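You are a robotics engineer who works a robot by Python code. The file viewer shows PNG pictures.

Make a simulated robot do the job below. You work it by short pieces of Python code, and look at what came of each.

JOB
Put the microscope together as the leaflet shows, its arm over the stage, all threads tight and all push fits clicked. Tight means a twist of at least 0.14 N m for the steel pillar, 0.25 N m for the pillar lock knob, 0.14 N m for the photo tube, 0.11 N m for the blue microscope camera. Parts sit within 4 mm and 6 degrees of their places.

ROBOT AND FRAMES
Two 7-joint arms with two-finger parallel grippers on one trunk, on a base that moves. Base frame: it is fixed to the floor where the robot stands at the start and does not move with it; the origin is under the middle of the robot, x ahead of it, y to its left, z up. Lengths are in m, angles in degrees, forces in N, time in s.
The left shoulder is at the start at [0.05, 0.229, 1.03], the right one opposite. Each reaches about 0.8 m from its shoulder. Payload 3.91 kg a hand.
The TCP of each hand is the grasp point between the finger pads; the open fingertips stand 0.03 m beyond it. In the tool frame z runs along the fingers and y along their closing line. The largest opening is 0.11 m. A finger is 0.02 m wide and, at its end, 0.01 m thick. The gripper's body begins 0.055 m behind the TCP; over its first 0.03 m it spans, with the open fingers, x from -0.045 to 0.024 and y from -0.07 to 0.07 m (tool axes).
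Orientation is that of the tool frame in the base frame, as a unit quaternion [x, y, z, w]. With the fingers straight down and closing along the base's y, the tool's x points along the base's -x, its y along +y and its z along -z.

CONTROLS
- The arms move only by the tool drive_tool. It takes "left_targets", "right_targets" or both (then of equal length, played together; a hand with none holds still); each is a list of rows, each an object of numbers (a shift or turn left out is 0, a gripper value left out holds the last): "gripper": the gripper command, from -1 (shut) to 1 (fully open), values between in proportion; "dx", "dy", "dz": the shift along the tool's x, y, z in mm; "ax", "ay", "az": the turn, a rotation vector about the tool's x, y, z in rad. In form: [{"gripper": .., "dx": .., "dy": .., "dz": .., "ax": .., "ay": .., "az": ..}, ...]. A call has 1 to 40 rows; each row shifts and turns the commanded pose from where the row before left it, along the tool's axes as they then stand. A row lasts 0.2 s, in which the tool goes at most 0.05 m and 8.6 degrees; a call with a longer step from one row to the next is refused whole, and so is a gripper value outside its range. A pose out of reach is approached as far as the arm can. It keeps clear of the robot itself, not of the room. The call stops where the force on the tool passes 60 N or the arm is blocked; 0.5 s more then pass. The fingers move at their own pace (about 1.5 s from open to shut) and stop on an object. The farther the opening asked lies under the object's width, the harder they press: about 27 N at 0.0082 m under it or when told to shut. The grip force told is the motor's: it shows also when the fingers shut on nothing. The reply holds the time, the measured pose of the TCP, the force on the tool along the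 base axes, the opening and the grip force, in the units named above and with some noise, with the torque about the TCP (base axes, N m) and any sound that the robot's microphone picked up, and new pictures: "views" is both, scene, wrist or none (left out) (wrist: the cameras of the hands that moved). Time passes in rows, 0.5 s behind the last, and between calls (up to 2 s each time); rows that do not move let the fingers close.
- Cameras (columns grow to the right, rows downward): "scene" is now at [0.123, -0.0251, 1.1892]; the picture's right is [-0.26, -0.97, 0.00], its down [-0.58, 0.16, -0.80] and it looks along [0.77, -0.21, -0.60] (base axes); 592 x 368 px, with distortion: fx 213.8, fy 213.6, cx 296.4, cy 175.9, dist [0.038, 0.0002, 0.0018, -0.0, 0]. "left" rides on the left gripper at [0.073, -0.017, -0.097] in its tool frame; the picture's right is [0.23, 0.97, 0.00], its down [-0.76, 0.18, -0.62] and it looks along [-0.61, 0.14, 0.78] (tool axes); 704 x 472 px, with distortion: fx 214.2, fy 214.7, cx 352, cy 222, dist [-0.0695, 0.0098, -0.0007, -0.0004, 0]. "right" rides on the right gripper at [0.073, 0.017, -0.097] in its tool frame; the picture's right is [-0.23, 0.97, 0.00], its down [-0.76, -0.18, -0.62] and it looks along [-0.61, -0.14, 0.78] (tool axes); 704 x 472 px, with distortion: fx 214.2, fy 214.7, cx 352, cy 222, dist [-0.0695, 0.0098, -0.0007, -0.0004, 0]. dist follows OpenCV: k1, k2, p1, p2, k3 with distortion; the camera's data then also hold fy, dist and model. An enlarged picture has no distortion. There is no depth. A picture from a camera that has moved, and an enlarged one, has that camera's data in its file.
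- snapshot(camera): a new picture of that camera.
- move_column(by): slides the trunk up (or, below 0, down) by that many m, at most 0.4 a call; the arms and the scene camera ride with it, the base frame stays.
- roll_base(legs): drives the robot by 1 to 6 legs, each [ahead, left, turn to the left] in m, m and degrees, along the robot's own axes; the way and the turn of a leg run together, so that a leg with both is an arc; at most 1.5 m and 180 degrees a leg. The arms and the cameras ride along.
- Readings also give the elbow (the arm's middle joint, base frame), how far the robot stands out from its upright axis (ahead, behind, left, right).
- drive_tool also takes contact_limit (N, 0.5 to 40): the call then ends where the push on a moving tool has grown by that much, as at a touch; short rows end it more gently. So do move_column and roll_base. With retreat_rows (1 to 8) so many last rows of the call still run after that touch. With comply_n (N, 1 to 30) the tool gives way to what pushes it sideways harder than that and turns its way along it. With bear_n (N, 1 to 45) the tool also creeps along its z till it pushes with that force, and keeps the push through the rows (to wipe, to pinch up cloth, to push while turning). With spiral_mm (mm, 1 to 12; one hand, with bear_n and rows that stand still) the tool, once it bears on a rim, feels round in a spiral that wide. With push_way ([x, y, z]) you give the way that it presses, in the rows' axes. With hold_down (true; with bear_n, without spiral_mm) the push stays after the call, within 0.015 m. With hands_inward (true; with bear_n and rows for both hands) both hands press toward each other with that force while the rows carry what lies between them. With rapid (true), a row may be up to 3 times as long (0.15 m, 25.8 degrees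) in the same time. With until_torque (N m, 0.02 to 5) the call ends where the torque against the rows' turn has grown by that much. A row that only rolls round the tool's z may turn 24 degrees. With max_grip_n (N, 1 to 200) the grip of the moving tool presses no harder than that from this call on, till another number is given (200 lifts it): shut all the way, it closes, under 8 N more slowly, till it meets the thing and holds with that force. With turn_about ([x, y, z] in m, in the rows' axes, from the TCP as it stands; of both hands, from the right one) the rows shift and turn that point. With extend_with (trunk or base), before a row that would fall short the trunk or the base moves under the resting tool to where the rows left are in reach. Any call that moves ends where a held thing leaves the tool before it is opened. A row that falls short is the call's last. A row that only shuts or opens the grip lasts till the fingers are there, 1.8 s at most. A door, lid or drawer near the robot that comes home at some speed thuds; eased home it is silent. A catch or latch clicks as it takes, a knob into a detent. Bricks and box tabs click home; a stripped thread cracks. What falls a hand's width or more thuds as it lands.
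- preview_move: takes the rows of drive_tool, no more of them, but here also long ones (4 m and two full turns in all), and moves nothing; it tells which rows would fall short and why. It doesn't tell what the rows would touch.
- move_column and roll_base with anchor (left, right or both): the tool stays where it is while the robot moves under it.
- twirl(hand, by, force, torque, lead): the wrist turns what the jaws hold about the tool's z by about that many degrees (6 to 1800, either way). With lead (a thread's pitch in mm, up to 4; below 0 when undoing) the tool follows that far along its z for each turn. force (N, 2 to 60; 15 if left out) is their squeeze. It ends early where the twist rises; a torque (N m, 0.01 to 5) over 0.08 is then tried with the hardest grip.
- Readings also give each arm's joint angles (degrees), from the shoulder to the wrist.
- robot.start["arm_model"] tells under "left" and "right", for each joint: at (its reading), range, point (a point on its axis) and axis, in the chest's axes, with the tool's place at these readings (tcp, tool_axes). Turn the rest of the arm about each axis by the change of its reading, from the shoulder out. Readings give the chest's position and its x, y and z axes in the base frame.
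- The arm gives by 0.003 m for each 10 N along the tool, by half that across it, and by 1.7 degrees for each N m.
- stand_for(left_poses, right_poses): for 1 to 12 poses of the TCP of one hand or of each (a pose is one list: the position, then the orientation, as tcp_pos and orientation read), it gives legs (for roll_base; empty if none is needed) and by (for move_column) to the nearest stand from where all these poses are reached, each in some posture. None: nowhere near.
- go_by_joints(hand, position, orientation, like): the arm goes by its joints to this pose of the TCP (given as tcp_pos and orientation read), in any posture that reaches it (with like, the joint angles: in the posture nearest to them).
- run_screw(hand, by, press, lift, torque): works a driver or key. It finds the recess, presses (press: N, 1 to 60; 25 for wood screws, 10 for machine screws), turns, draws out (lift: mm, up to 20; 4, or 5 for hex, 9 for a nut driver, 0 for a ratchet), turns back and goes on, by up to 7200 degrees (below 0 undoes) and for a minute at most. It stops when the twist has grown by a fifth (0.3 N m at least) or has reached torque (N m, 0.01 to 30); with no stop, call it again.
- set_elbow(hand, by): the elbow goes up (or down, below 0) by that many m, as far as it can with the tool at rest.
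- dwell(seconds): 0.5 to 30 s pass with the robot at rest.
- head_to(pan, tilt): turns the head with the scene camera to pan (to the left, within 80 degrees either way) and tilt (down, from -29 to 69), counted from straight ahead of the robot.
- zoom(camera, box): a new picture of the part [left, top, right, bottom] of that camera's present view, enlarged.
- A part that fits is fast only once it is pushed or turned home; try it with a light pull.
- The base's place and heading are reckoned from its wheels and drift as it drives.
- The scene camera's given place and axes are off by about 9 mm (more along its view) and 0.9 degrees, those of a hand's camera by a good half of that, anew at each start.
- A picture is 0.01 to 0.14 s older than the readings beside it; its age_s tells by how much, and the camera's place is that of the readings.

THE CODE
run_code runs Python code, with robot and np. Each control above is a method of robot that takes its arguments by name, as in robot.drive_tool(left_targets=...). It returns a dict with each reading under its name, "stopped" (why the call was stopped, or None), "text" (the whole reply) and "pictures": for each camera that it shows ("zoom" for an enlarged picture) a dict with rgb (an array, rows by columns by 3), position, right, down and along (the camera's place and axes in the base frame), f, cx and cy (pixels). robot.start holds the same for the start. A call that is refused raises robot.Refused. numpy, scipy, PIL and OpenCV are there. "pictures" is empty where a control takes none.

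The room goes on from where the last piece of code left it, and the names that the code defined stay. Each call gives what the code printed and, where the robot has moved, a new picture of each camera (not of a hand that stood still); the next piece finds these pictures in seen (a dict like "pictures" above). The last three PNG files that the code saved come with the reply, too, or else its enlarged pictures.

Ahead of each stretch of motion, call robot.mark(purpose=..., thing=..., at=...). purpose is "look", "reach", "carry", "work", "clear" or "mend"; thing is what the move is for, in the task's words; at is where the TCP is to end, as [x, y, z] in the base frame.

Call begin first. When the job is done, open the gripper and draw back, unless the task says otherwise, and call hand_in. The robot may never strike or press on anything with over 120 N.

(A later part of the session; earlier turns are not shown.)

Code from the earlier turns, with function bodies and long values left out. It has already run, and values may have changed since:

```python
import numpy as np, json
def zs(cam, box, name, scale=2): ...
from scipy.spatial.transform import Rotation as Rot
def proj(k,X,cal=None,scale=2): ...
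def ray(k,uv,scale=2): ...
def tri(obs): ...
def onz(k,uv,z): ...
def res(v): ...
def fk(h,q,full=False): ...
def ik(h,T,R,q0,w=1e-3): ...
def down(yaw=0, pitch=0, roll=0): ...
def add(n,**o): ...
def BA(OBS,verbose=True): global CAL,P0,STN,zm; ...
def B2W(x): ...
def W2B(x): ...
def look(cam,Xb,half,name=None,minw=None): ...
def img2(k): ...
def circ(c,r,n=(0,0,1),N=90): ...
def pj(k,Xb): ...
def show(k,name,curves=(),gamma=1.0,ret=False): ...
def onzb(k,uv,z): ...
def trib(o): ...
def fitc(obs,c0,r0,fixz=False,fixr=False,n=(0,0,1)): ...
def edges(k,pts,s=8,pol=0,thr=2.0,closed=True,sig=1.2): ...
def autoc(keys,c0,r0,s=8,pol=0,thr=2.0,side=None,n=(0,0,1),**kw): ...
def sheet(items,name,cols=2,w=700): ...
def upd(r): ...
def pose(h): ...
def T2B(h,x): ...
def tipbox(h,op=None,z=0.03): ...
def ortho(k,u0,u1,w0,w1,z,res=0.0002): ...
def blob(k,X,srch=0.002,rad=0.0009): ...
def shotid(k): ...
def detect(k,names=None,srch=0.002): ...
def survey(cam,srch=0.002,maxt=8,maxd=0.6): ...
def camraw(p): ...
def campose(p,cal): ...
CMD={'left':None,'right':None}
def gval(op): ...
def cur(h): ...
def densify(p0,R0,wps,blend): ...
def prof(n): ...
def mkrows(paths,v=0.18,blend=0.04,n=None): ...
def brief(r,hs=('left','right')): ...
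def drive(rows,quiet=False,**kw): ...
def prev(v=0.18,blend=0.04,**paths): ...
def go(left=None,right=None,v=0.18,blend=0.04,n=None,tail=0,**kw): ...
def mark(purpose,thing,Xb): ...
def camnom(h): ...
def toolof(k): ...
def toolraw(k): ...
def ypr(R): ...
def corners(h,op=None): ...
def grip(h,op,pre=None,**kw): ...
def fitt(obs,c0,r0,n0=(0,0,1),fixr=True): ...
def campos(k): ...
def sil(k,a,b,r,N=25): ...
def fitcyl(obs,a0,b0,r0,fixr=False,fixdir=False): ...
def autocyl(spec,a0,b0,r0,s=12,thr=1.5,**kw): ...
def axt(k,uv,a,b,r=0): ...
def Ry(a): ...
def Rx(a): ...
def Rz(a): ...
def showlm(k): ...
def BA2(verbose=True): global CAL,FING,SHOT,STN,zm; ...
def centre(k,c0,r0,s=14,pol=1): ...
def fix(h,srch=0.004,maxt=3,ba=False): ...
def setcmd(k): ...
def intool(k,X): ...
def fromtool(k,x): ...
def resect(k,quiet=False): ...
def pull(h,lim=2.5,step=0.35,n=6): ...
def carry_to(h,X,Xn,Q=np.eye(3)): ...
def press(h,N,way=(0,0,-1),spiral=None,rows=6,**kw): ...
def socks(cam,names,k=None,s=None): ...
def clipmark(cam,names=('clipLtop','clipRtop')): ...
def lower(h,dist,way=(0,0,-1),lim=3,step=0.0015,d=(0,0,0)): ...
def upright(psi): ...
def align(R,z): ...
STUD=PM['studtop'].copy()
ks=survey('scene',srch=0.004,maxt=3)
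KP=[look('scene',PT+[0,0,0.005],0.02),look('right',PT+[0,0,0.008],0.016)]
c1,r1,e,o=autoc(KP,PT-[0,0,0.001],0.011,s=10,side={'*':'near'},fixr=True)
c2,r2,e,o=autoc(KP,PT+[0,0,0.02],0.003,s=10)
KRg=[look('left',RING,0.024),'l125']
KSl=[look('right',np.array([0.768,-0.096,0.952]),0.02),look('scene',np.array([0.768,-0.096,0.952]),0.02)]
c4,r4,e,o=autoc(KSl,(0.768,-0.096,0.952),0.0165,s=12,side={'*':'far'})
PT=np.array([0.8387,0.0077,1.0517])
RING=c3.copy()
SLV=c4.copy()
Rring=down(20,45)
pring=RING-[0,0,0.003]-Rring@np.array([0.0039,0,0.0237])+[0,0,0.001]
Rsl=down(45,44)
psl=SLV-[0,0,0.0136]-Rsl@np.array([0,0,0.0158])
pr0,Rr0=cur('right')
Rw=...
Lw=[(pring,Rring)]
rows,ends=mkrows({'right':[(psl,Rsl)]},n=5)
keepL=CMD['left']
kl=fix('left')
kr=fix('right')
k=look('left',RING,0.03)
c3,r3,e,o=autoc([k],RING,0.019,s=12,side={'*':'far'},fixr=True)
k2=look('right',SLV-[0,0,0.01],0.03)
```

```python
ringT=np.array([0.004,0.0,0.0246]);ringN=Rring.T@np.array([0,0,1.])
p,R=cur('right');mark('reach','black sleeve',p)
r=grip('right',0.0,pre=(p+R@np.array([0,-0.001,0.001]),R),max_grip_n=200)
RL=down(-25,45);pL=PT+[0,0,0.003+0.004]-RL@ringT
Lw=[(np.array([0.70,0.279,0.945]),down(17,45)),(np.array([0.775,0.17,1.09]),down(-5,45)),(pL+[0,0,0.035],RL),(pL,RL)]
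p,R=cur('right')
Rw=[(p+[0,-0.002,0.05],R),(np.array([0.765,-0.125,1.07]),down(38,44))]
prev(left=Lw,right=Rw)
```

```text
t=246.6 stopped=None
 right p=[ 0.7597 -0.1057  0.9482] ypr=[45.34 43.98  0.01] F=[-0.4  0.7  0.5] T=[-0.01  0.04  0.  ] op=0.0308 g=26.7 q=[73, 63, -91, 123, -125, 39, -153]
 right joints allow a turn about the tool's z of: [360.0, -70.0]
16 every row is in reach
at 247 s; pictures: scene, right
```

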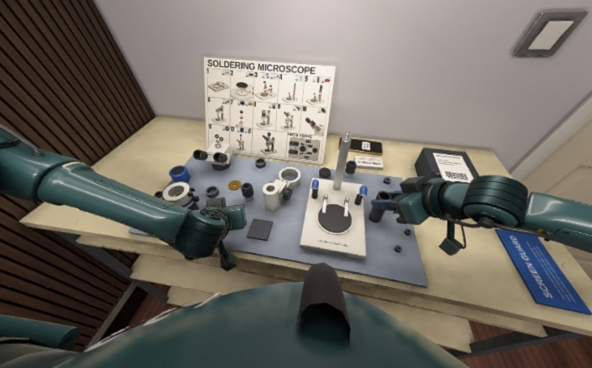

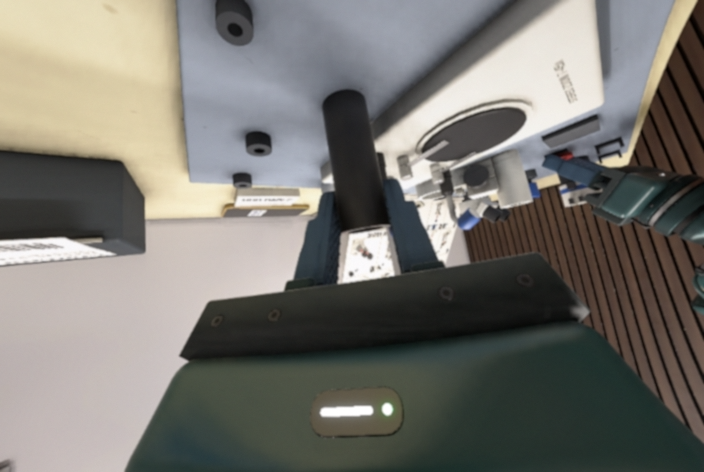

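```python
Lw=[(np.array([0.70,0.279,0.945]),down(17,45)),(np.array([0.775,0.17,1.10]),down(-5,45)),(pL+[0,0,0.042],RL),(pL,RL)]
Rw=[(p+[0,-0.002,0.05],R),(np.array([0.765,-0.14,1.07]),down(38,44))]
mark('carry','red ring',pL)
r=go(left=Lw,right=Rw,v=0.16)
kl=fix('left');kr=fix('right');ks=survey('scene',srch=0.004,maxt=3);resect(ks[0])
rc=fromtool(kl,ringT)+[0,0,0.003]
KP=[look('scene',PT+[0,0,0.008],0.025),look('left',PT+[0,0,0.008],0.025),look('right',PT+[0,0,0.008],0.025)]
print(rc,(rc-PT)*1000)
sheet([show(k,None,[circ(rc,0.019),circ(rc,0.0114),circ(PT-[0,0,0.0015],0.011),circ(PT+[0,0,0.02],0.003)],ret=True) for k in KP],'a.png')
```

```text
t=250.6 stopped=None
 left p=[0.8225 0.0124 1.0768] ypr=[-25.54  45.22   0.41] F=[ 0.8 -0.2  0.5] T=[ 0.01 -0.02  0.01] op=0.0364 g=27.5 q=[104, 20, -102, 106, -122, 60, -107]
 right p=[ 0.7651 -0.142   1.0661] ypr=[37.91 44.08  0.44] F=[-0.1  0.6 -0.4] T=[-0.01 -0.01  0.  ] op=0.0308 g=26.8 q=[87, 69, -83, 128, -106, 53, -154]
 left joints allow a turn about the tool's z of: [100.0, -320.0] | right joints allow a turn about the tool's z of: [330.0, -20.0]
  err left [-3.  -1.5 -2.1] [ 0.17 -0.32 -0.24] rows 18
  err right [ 0.1 -2.  -3.9] [0.3  0.13 0.21] rows 18
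left ['l435', 'l436'] ['m1', 'm41']
 resect 2 res [0.8 0.5]
 tool [0.8232 0.0122 1.078 ] -raw [ 0.7 -1.2  0.9] -tcp [ 0.6 -0.1  1.2] ypr [-25.57  45.18   0.4 ]
right ['r437', 'r438', 'r439'] ['m1', 'm15', 'm40']
 resect 3 res [0.2 0.4 0.1]
 tool [ 0.7658 -0.1404  1.0675] -raw [1.4 0.3 1.2] -tcp [0.7 1.7 1.4] ypr [38.02 44.06  0.28]
scene ['s440', 's441'] ['m23', 'm24', 'm30', 'm31', 'n2', 'm28', 'm32', 'n7b']
 resect 8 res [0.2 0.2 0.2 0.2 0.1 0.5 0.2 1.3]
[0.8364 0.0061 1.0608] [-2.2533 -1.627   9.1175]
at 251 s; pictures: scene, right, left, a.png
```

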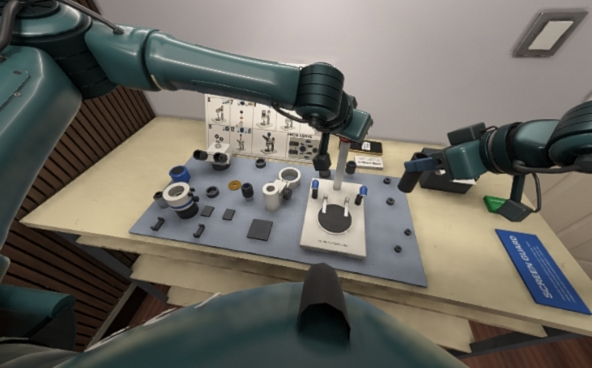

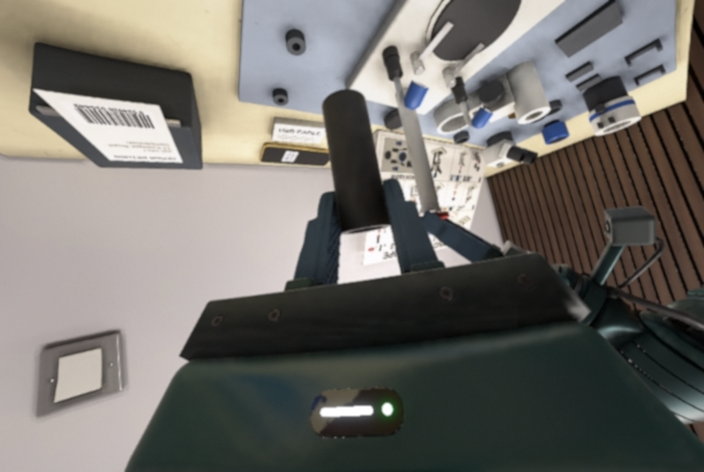

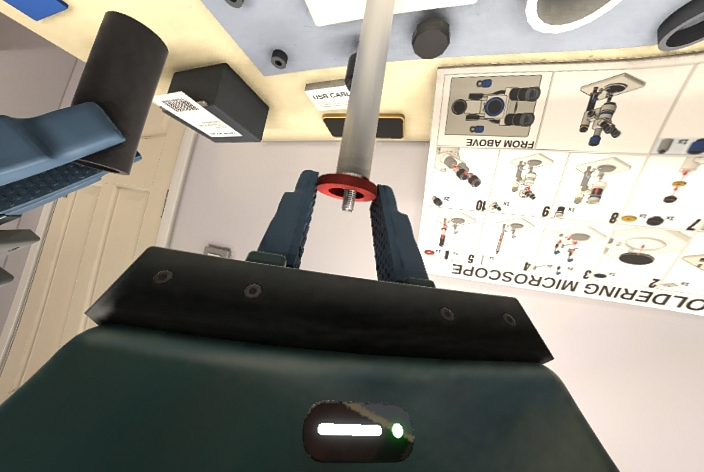

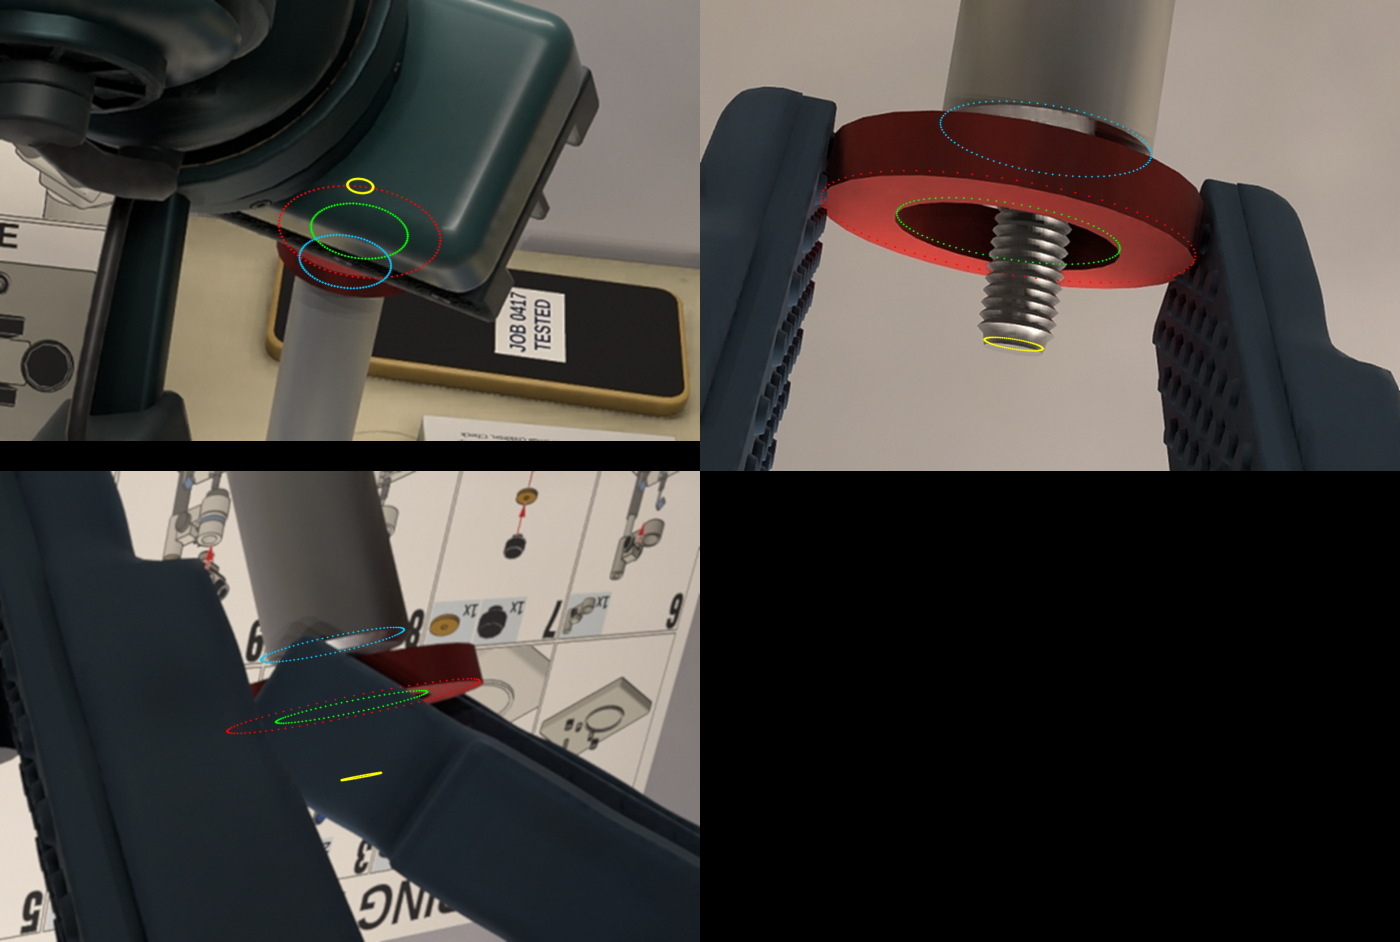

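```python
p,R=cur('left')
d=np.array([0.0024,0.0020,0])
mark('carry','red ring',p+d-[0,0,0.132])
rows,_=mkrows({'left':[(p+d,R)]},n=1);rows=rows['left']+[dict(dx=0.0)]
a=R.T@np.array([0,0,-2.0]);rows+=[dict(dx=float(a[0]),dy=float(a[1]),dz=float(a[2]))]*8
r=drive({'left':rows},contact_limit=2.5)
kl=fix('left');rc=fromtool(kl,ringT)+[0,0,0.003];print(rc,(rc-PT)*1000)
KP=[look('left',PT-[0,0,0.004],0.025),look('right',PT-[0,0,0.004],0.025)]
sheet([show(k,None,[circ(rc,0.019),circ(rc,0.0114),circ(PT-[0,0,0.0015],0.011),circ(PT+[0,0,0.02],0.003)],ret=True) for k in KP],'a.png')
```

```text
t=252.5 stopped=stopped in row 7 (left hand): the force on the tool changed by as much as was asked; the commanded pose now lies on the row's line, as far along as the tool got
 left p=[0.8249 0.0153 1.0729] ypr=[-25.32  45.09   0.28] F=[-0.9 -1.1 -0.3] T=[0.01 0.01 0.03] op=0.0364 g=27.2 q=[104, 20, -102, 106, -123, 60, -107]
 left joints allow a turn about the tool's z of: [100.0, -330.0] | stopped in row 7 (left hand): the force on the tool changed by as much as was asked; the commanded pose now lies on the row's line, as far along as the tool got
left ['l445', 'l446'] ['m1', 'm41']
 resect 2 res [0.3 0.1]
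 tool [0.8254 0.0143 1.0733] -raw [ 0.3 -0.5  1.5] -tcp [ 0.6 -1.1  0.4] ypr [-25.42  45.06   0.34]
[0.8387 0.0082 1.0561] [-0.0184  0.4593  4.429 ]
at 253 s; pictures: scene, left, a.png
```

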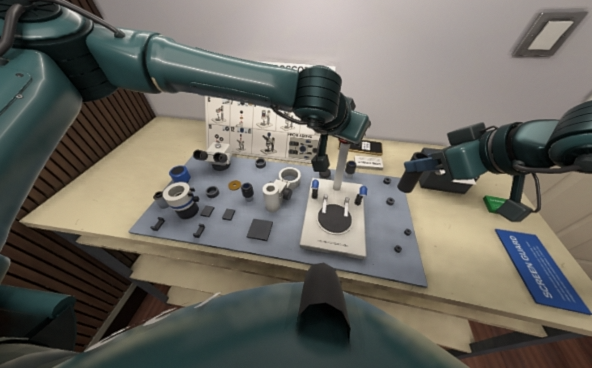

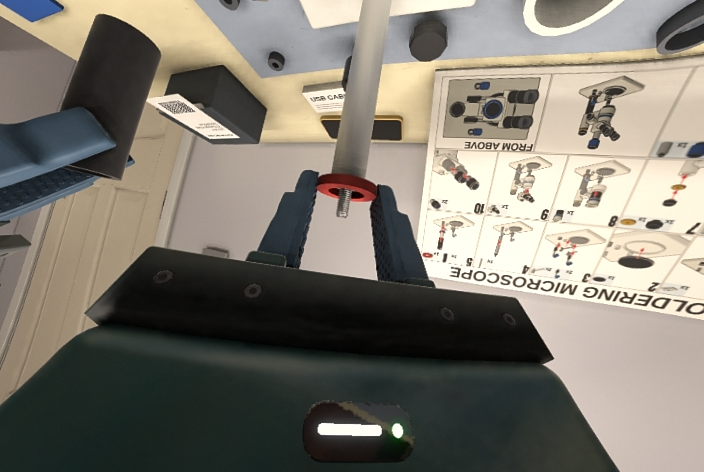

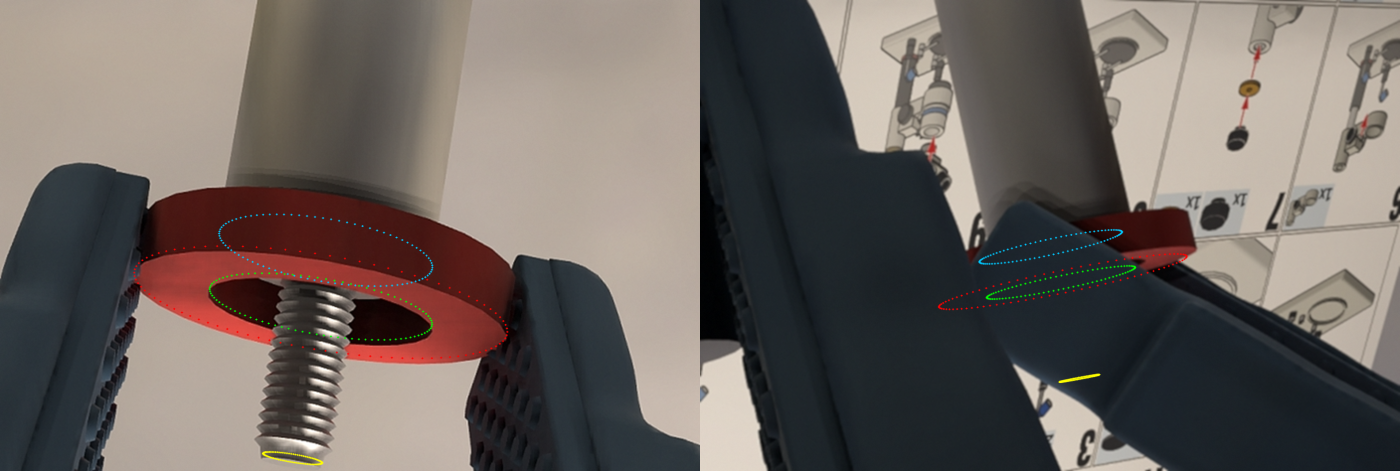

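```python
def slide(h,dist,step,way=(0,0,-1),d=(0,0,0),first=None,**kw):
    p,R=cur(h);w=np.array(way,float);w/=np.linalg.norm(w);n=int(np.ceil(dist/step));p0=pose(h)[0]
    steps=np.full(n,dist/n) if first is None else np.diff(np.r_[0,prof(n)])*dist
    b=R.T@np.array(d,float)*1000;rows=[]
    for i,s in enumerate(steps):
        a=R.T@w*s*1000+(b if i==0 else 0);rows.append(dict(dx=float(a[0]),dy=float(a[1]),dz=float(a[2])))
    r=drive({h:rows},**kw);print('  moved mm',np.round((pose(h)[0]-p0)*1000,1));return r
r=slide('left',0.016,0.002,d=(-0.0003,-0.0004,0),comply_n=1.5,contact_limit=8)
kl=fix('left');rc=fromtool(kl,ringT)+[0,0,0.003];print(rc,(rc-PT)*1000)
KP=[look('left',rc,0.025),look('right',rc,0.025)]
sheet([show(k,None,[circ(rc,0.019),circ(rc,0.0114),circ(PT-[0,0,0.0015],0.011),circ(PT+[0,0,0.02],0.003)],ret=True) for k in KP],'a.png')
```

```text
t=254.5 stopped=None
 left p=[0.8253 0.0145 1.0567] ypr=[-25.48  45.25   0.27] F=[-0.8  0.2  0.7] T=[-0.01  0.01 -0.05] op=0.0364 g=27.0 q=[102, 20, -103, 106, -125, 59, -106]
 left joints allow a turn about the tool's z of: [110.0, -320.0]
  moved mm [  0.4  -0.8 -16.2]
left ['l449', 'l450'] ['m1', 'm41']
 resect 2 res [1.3 0.7]
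 tool [0.8256 0.0144 1.0575] -raw [-0.5 -0.1  1.4] -tcp [ 0.3 -0.2  0.8] ypr [-25.44  45.06   0.29]
[0.8389 0.0082 1.0403] [  0.1512   0.5117 -11.38  ]
at 255 s; pictures: scene, left, a.png
```

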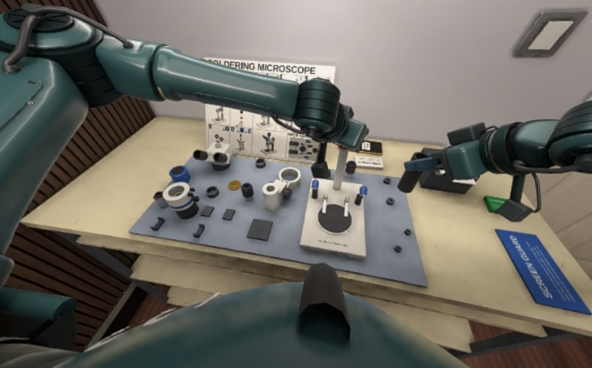

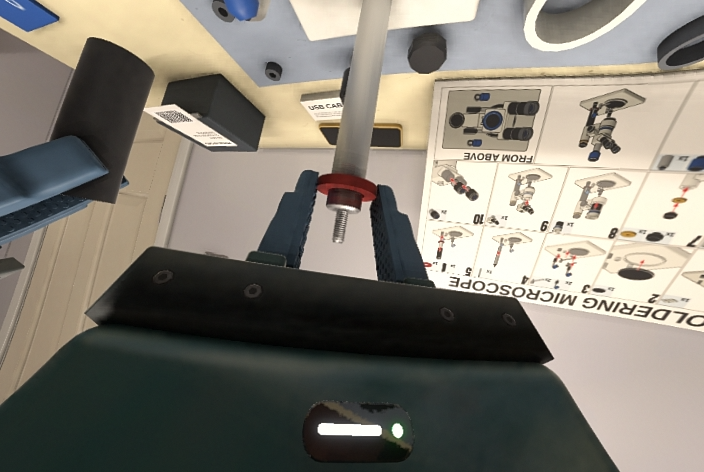

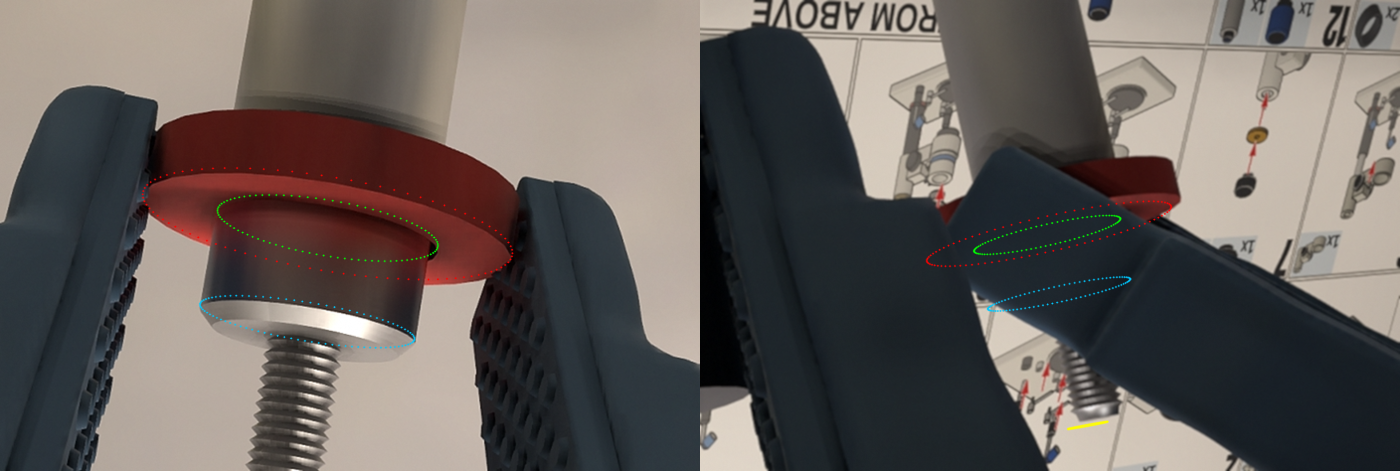

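```python
r=slide('left',0.108,0.005,way=(-0.005,0.002,-1),comply_n=1.5,contact_limit=6)
kl=fix('left');rc=fromtool(kl,ringT)+[0,0,0.003];print(rc)
KP=[look('left',rc,0.05),look('right',np.array([0.79,0.0,0.96]),0.06)]
sheet([show(k,None,[circ(rc,0.019)],ret=True) for k in KP],'a.png')
```

```text
t=259.3 stopped=None
 left p=[0.8237 0.0143 0.9495] ypr=[-25.5   45.35   0.33] F=[ 0.8 -0.8 -0.3] T=[-0.04 -0.    0.  ] op=0.0364 g=26.6 q=[90, 18, -109, 102, -142, 56, -98]
 left joints allow a turn about the tool's z of: [120.0, -320.0]
  moved mm [  -1.6   -0.2 -107.2]
left ['l453', 'l454', 'l455'] ['m1', 'm40']
 resect 2 res [0.5 0.2]
 tool [0.8246 0.0144 0.9505] -raw [ 0.1 -1.6  0.8] -tcp [0.9 0.1 1. ] ypr [-25.4   45.19   0.26]
[0.8378 0.0083 0.9333]
at 259 s; pictures: scene, left, a.png
```

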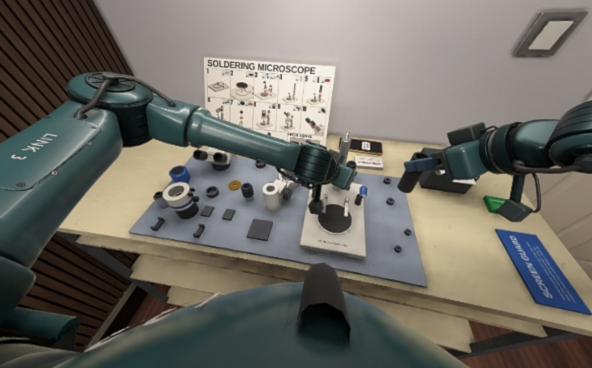

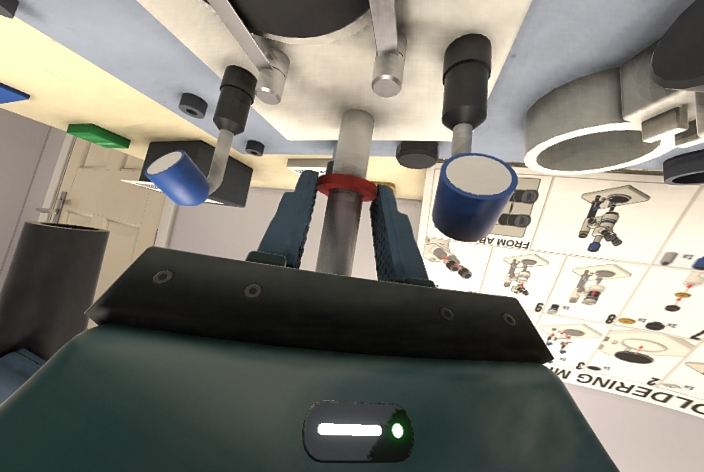

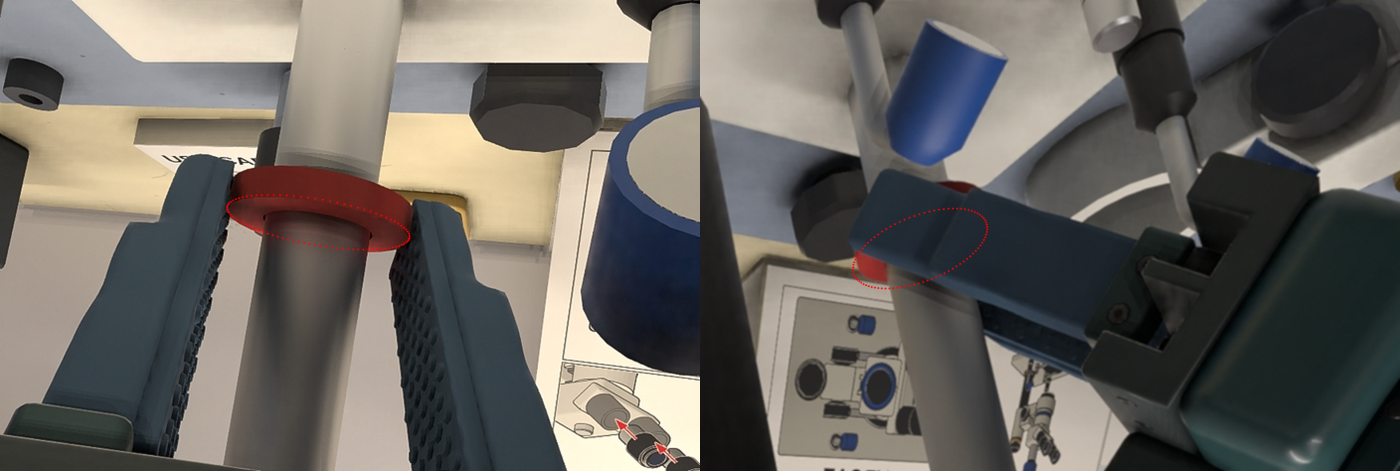

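```python
kr=fix('right');ks=survey('scene',srch=0.004,maxt=3);resect(ks[0])
up=Rsl.T@np.array([0,0,1.]);gT=np.array([0,0,0.0165])
st=fromtool(kr,gT+up*0.0136);sb=fromtool(kr,gT-up*0.0764)
KP=[look('scene',(st+sb)/2,0.05),look('right',sb+[0,0,0.015],0.03),look('right',st-[0,0,0.015],0.03)]
cb,rb,e,o=autoc(KP[:2],sb,0.016,s=14,side={'*':'near'},fixr=True);print('bottom',cb,e,intool(kr,cb))
ct,rt,e,o=autoc([KP[0]],st,0.0114,s=10,fixr=True);print('top',ct,e,intool(kr,ct))
a,b,rr,e=autocyl({KP[0]:(0.3,0.95),KP[1]:(0.55,0.98),KP[2]:(0.35,0.5)},st,cb,0.016,s=12,fixr=True);print(a,b,e,np.degrees(np.arctan((a-b)[:2]/(a-b)[2])))
sheet([show(k,None,[circ(b,0.016),circ(a,0.016),*sil(k,a,b,0.016)],ret=True,gamma=0.7) for k in KP],'a.png')
AT=np.array([0.755,0.176,0.9375])
ka=look('scene',AT,0.03)
c1,r1,e,o=autoc([ka,'r338','s340'],AT,0.0114,s=14);print('arm bore',c1,r1,e)
c2,r2,e,o=autoc([ka,'r338','s340'],c1,0.02,s=14,side={'*':'far'},fixz=True);print('arm tube',c2,r2,e)
AR=np.array([0.856,0.149,0.894])
c3,r3,e,o=autoc(['r399','r338','s340'],AR,0.0255,s=14);print('arm ring',c3,r3,e)
sheet([show(k,None,[circ(c1,r1),circ(c2,r2),circ(c3,r3),circ(c3,0.032)],ret=True) for k in [ka,'r338','s340','r399']],'b.png')
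```

```text
right ['r458', 'r459', 'r460'] ['m1', 'm15', 'm40']
 resect 3 res [0.3 0.4 0.1]
 tool [ 0.766  -0.1403  1.0674] -raw [1.4 0.3 1.3] -tcp [0.8 1.6 1.5] ypr [38.01 44.05  0.31]
scene ['s461', 's462'] ['m23', 'm24', 'm30', 'm31', 'n2', 'm28', 'm32', 'n7b']
 resect 8 res [0.3 0.1 0.2 0.2 0.2 0.5 0.2 1.3]
bottom [ 0.7749 -0.1329  0.9815] 0.12314542841155841 [ 0.0514 -0.      0.0699]
top [ 0.7709 -0.1313  1.0741] 0.22334675305007406 [-0.0114  0.0041  0.0018]
[ 0.775  -0.1333  1.0692] [ 0.775  -0.1328  0.9815] 0.12828965609755494 [ 0.0012 -0.3344]
arm bore [0.7551 0.176  0.9373] 0.011038275523269666 0.1669222005938072
arm tube [0.7551 0.176  0.9373] 0.019914229842682415 0.15017824090929507
arm ring [0.8566 0.1487 0.8924] 0.025977374681905092 0.10071152417097101
at 259 s; pictures: a.png, b.png
```

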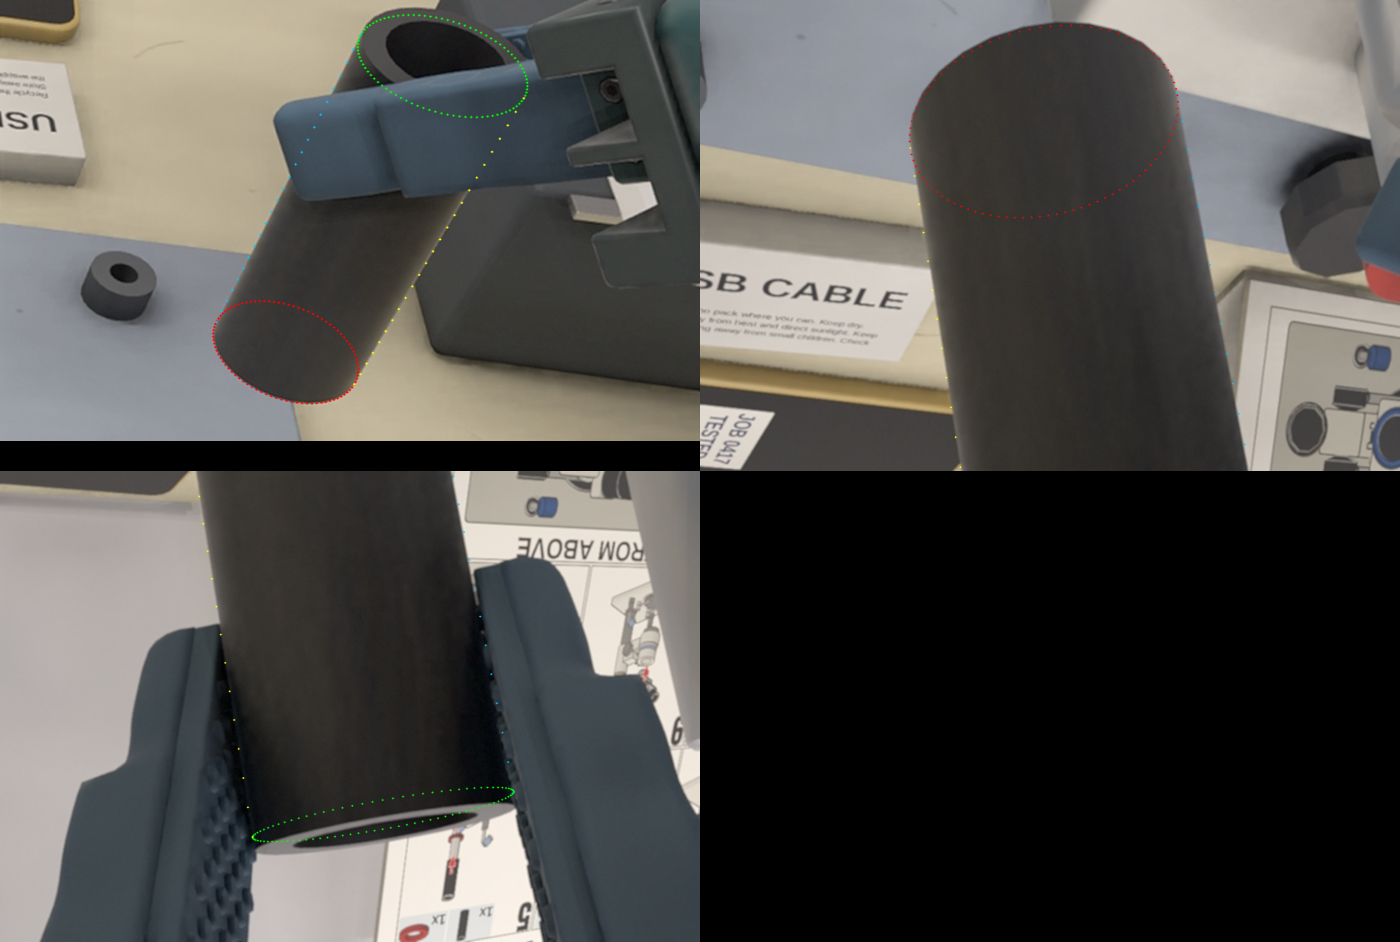

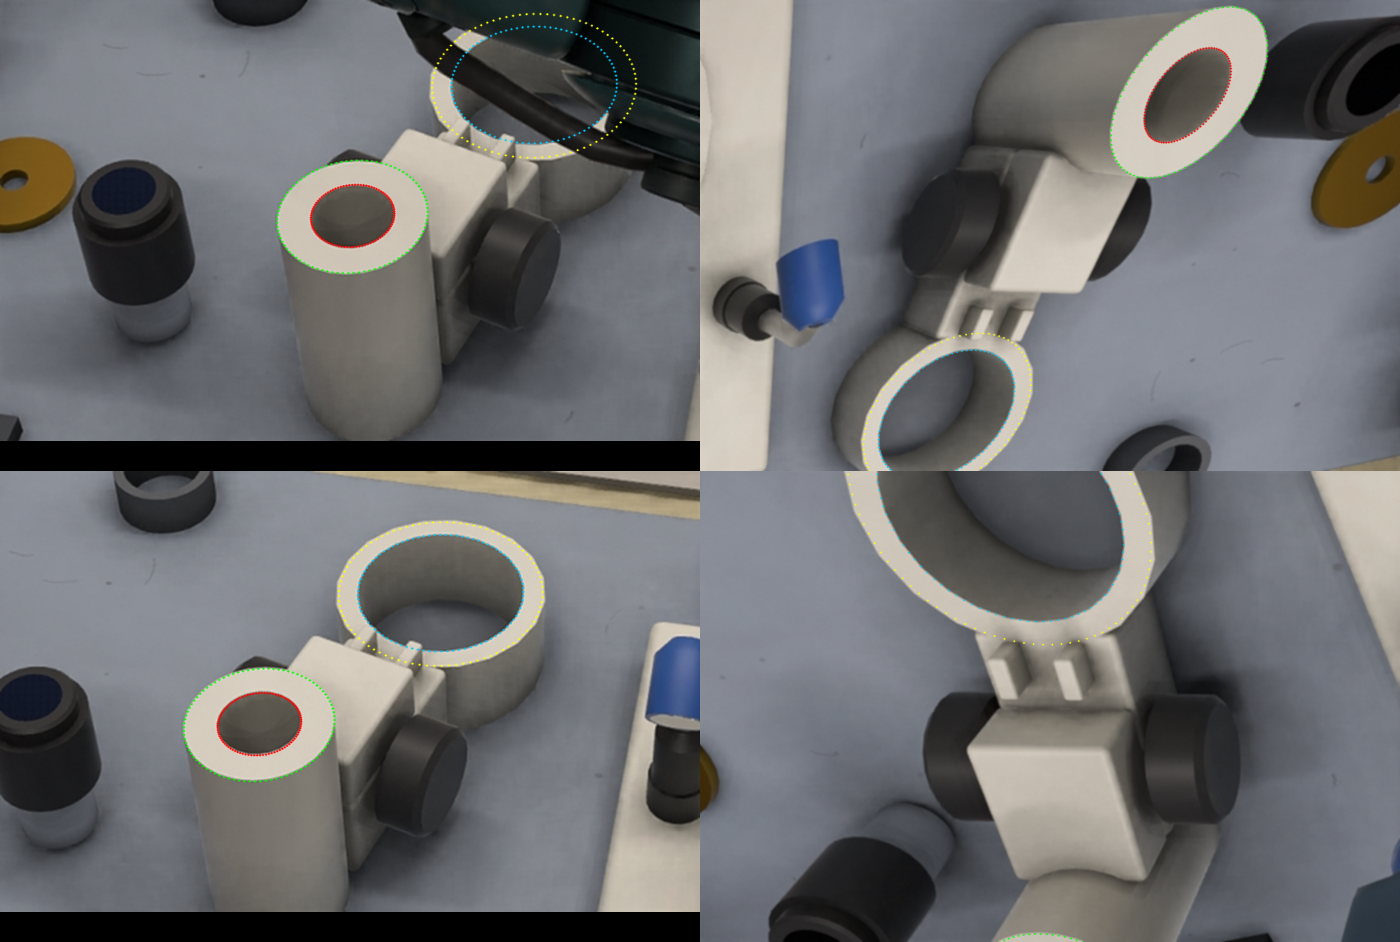

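```python
slvT=intool(kr,b);slvA=toolof(kr)[1].T@((a-b)/np.linalg.norm(a-b))
AT=c1.copy();AR=c3.copy()
print('block corner',trib({'r338':(768,587),'r399':(540,560)}),trib({'r338':(543,577),'r399':(820,560)}))
def upfix(R,aT): # smallest turn of R that makes the tool-frame axis aT point up
    v=R@aT;w=np.cross(v,[0,0,1.]);s=np.linalg.norm(w);return Rot.from_rotvec(w/max(s,1e-12)*np.arctan2(s,v[2])).as_matrix()@R
RS=upfix(down(42,44),slvA);pS=PT+[0,0,0.004]-RS@slvT;print(ypr(RS),pS)
p,R=cur('left');pr_,Rr0=cur('right')
RA=down(75);pAh=AT+[0,0,0.045]
Lw=[(p-0.065*R[:,2],R),(np.array([0.765,0.11,1.03]),down(20,20),0.056),(pAh+[0,0,0.02],down(62,4)),(pAh,RA)]
Rw=[(np.array([0.78,-0.115,1.16]),RS),(pS+[0,0,0.04],RS),(pS,RS)]
prev(left=Lw,right=Rw)
mark('clear','red ring',p-0.065*R[:,2])
r=grip('left',0.047)
k=look('left',np.array([0.838,0.008,0.89]),0.03,'a.png')
```

```text
block corner (array([0.8126, 0.1775, 0.9116]), array([0.0003, 0.0003])) (array([0.8033, 0.1439, 0.9077]), array([0.0031, 0.0031]))
[42.04 43.85 -0.06] [0.8302 0.0001 1.1417]
21 every row is in reach
t=259.9 stopped=None
 left p=[0.8229 0.0153 0.9502] ypr=[-25.17  44.89   0.02] F=[ 0.3 -0.   0.6] T=[-0.02  0.   -0.02] op=0.0474 g=0.0 q=[90, 18, -109, 102, -142, 55, -98]
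 left_mean force: [0.24, -0.55, 0.56] | right_mean force: [-0.19, 0.04, -0.36] | left joints allow a turn about the tool's z of: [120.0, -320.0]
at 260 s; pictures: scene, left, a.png
```

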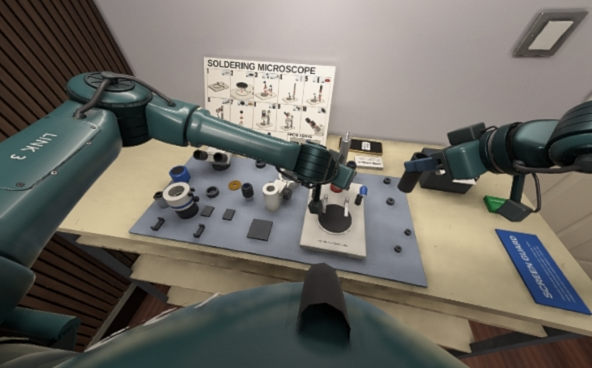

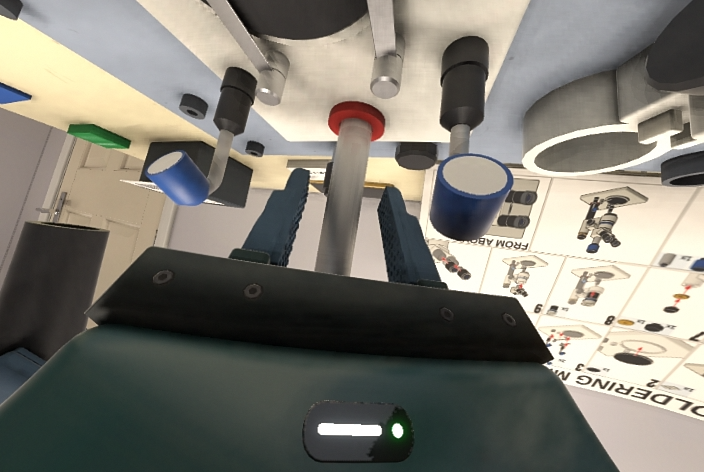

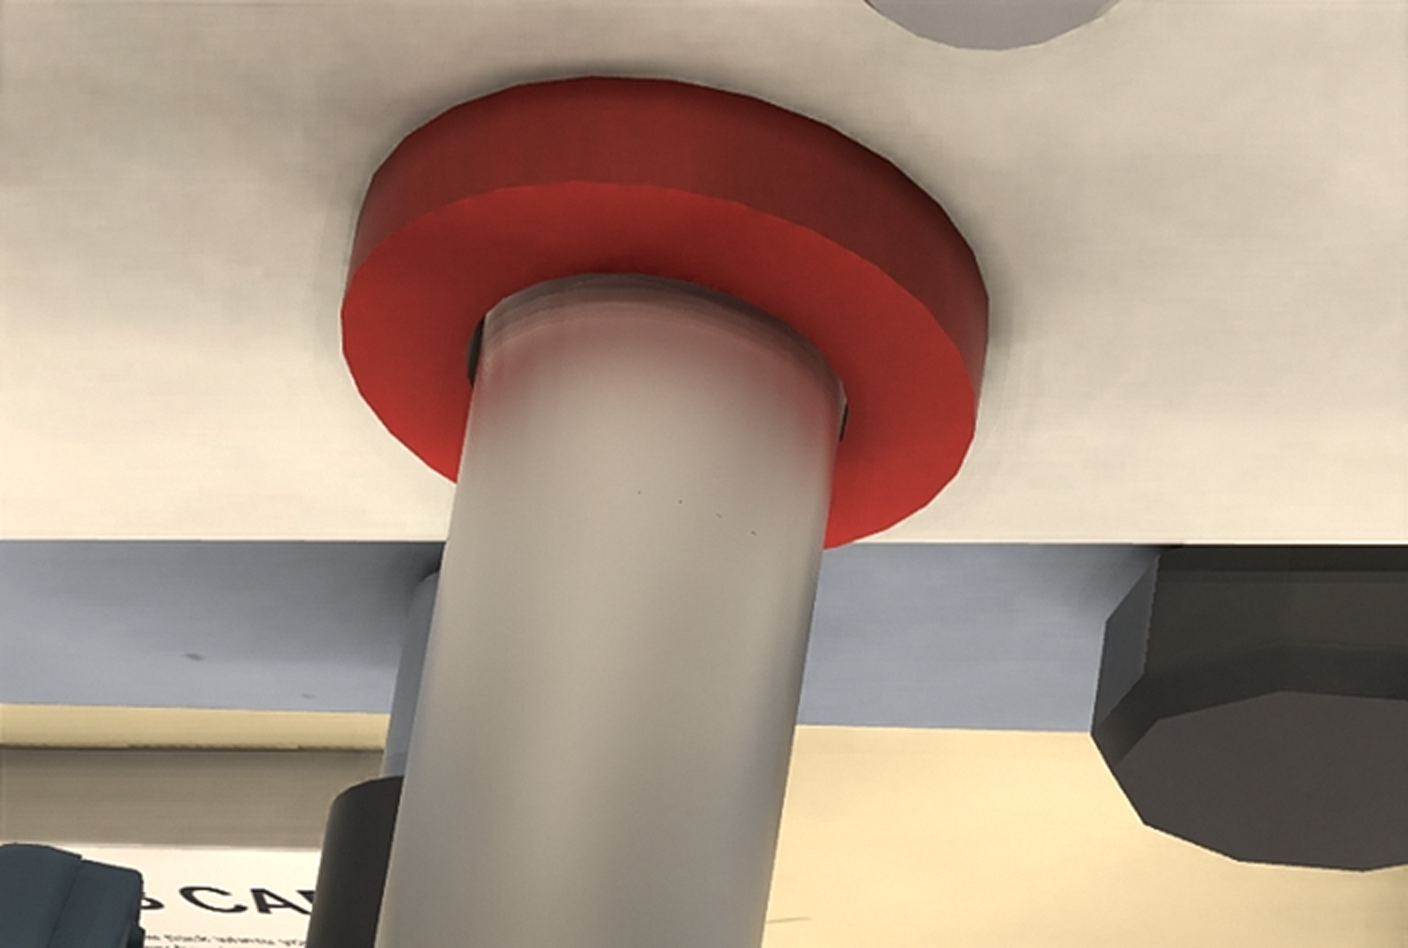

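```python
Lw[0]=(p-0.065*R[:,2]+[0,0,0.015],R);Lw[1]=(np.array([0.765,0.115,1.04]),down(20,20),0.056)
mark('carry','black sleeve',pS)
r=go(left=Lw,right=Rw,v=0.18)
kl=fix('left');kr=fix('right');ks=survey('scene',srch=0.004,maxt=3);resect(ks[0])
sb=fromtool(kr,slvT);print(sb,(sb-PT)*1000, toolof(kr)[1]@slvA)
KP=[look('scene',PT,0.025),look('right',PT-[0,0,0.01],0.03)]
a,b,rr,e=autocyl({KP[0]:(0.1,0.3),KP[1]:(0.15,0.4)},PT,STUD,0.011,s=12,fixr=True,fixdir=True);print('pillar',a,e)
sheet([show(k,None,[circ(sb,0.016),circ(PT-[0,0,0.0015],0.011),*sil(k,PT,PT-[0,0,0.06],0.011)],ret=True,gamma=0.8) for k in KP],'a.png')
```

```text
t=264.6 stopped=None
 left p=[0.7536 0.1769 0.9833] ypr=[74.79  0.06  0.1 ] F=[ 1.2  0.1 -0.4] T=[-0.03  0.01 -0.02] op=0.0565 g=0.1 q=[93, 36, -96, 103, -89, 85, -39]
 right p=[ 0.8308 -0.0022  1.1409] ypr=[41.57 43.81  0.42] F=[-0.6 -0.7  0.2] T=[0.   0.   0.01] op=0.0308 g=26.9 q=[96, 38, -81, 107, -103, 62, -148]
 left joints allow a turn about the tool's z of: [130.0, -210.0] | right joints allow a turn about the tool's z of: [360.0, -20.0]
  err left [-1.5  0.9  1. ] [ 0.08  0.08 -0.21] rows 21
  err right [ 0.6 -2.3 -0.8] [ 0.23  0.26 -0.14] rows 21
left ['l468', 'l469', 'l470'] ['m24', 'm23', 'm30', 'm31', 'n2']
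 resect 5 res [0.2 0.3 0.3 0.4 0.1]
 tool [0.7536 0.1768 0.9835] -raw [-1.2 -0.1  0.1] -tcp [ 0.  -0.1  0.2] ypr [74.79 -0.09  0.08]
right ['r471'] ['m0', 'n5', 'm41']
 resect 3 res [0.3 0.1 0.1]
 tool [ 0.8312 -0.0015  1.1407] -raw [ 1.2 -0.   0.7] -tcp [ 0.4  0.7 -0.2] ypr [41.63 43.86  0.4 ]
scene ['s472', 's473'] ['m23', 'm24', 'm30', 'm31', 'n2', 'm28', 'm32', 'n7b']
 resect 8 res [0.2 0.1 0.3 0.2 0.1 0.4 0.3 1.2]
[0.8395 0.0065 1.0547] [ 0.7708 -1.1808  2.988 ] [ 0.0036 -0.0045  1.    ]
pillar [0.8378 0.0077 1.0517] 0.04710084713481846
at 265 s; pictures: scene, right, left, a.png
```

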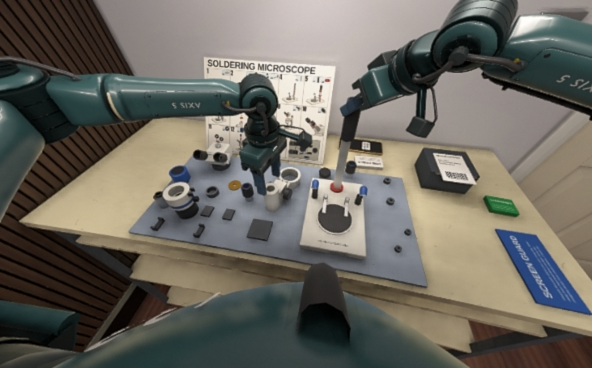

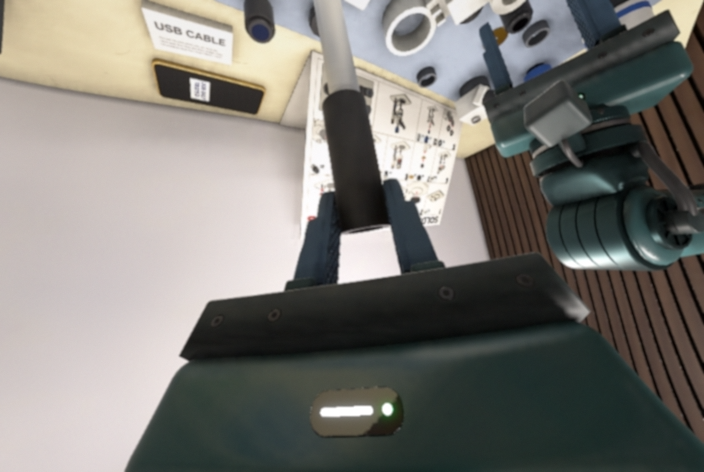

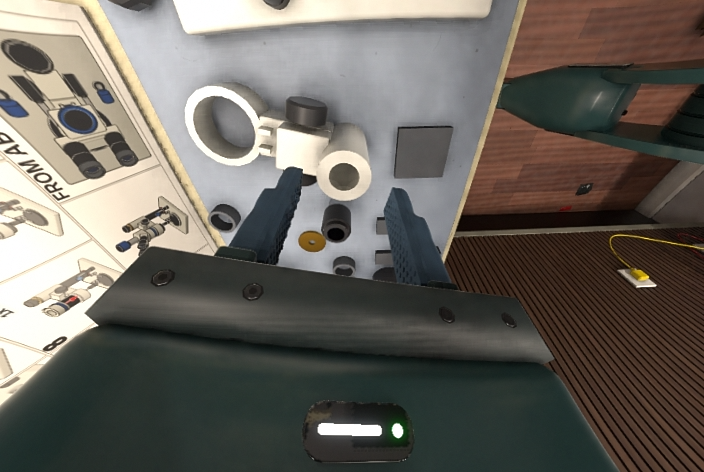

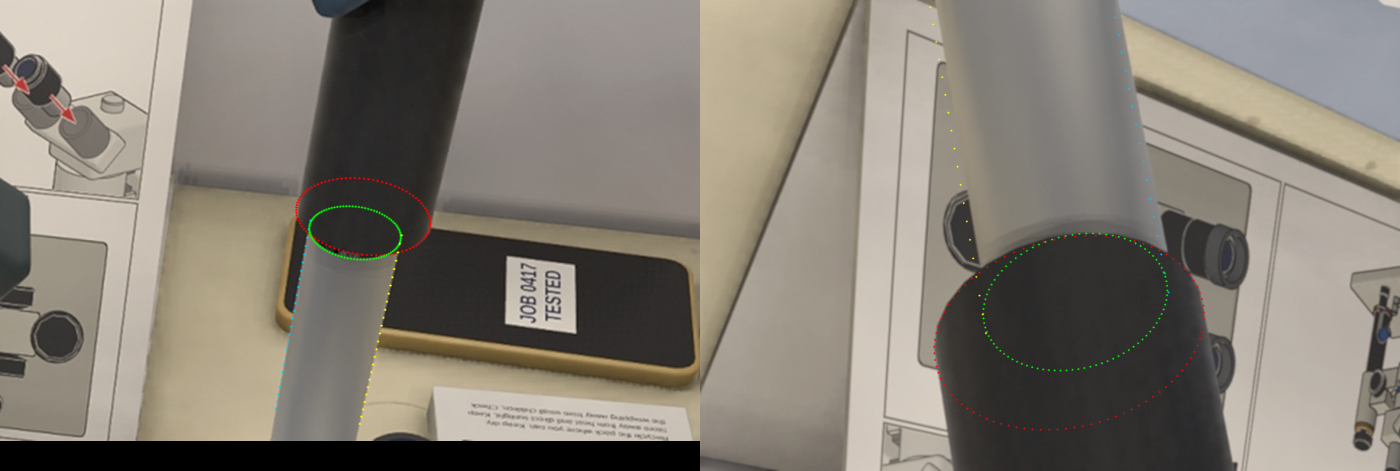

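```python
p,R=cur('right')
Q=upfix(R,slvA)@R.T
pn,Rn=carry_to('right',sb,np.array([0.8380,0.0078,sb[2]]),Q)
mark('carry','black sleeve',pn-[0,0,0.166])
rows=mkrows({'right':[(pn,Rn)]},n=1)[0]['right']+[dict(dx=0.0)]
a=Rn.T@np.array([0,0,-2.0]);rows+=[dict(dx=float(a[0]),dy=float(a[1]),dz=float(a[2]))]*10
r=drive({'right':rows},comply_n=1.5,contact_limit=6)
kr=fix('right');sb=fromtool(kr,slvT);print(sb,(sb-PT)*1000, toolof(kr)[1]@slvA)
KP=[look('scene',sb,0.025),look('right',sb,0.03)]
sheet([show(k,None,[circ(sb,0.016),*sil(k,PT,PT-[0,0,0.06],0.011)],ret=True,gamma=0.8) for k in KP],'a.png')
```

```text
t=267.3 stopped=None
 right p=[ 0.8292 -0.0018  1.1205] ypr=[41.85 43.85  0.04] F=[-1.   1.9 -0.3] T=[0.12 0.05 0.02] op=0.0308 g=26.7 q=[94, 38, -82, 108, -106, 61, -147]
 right joints allow a turn about the tool's z of: [360.0, -20.0]
right ['r476', 'r477'] ['m0', 'm3', 'n5', 'm41']
 resect 4 res [0.3 0.3 0.1 0.3]
 tool [ 0.8297 -0.0005  1.1222] -raw [1.2 0.6 0.9] -tcp [0.6 1.3 1.7] ypr [41.93 43.67  0.08]
[0.838  0.007  1.0362] [ -0.7161  -0.658  -15.5268] [0.0034 0.0008 1.    ]
at 267 s; pictures: scene, right, a.png
```

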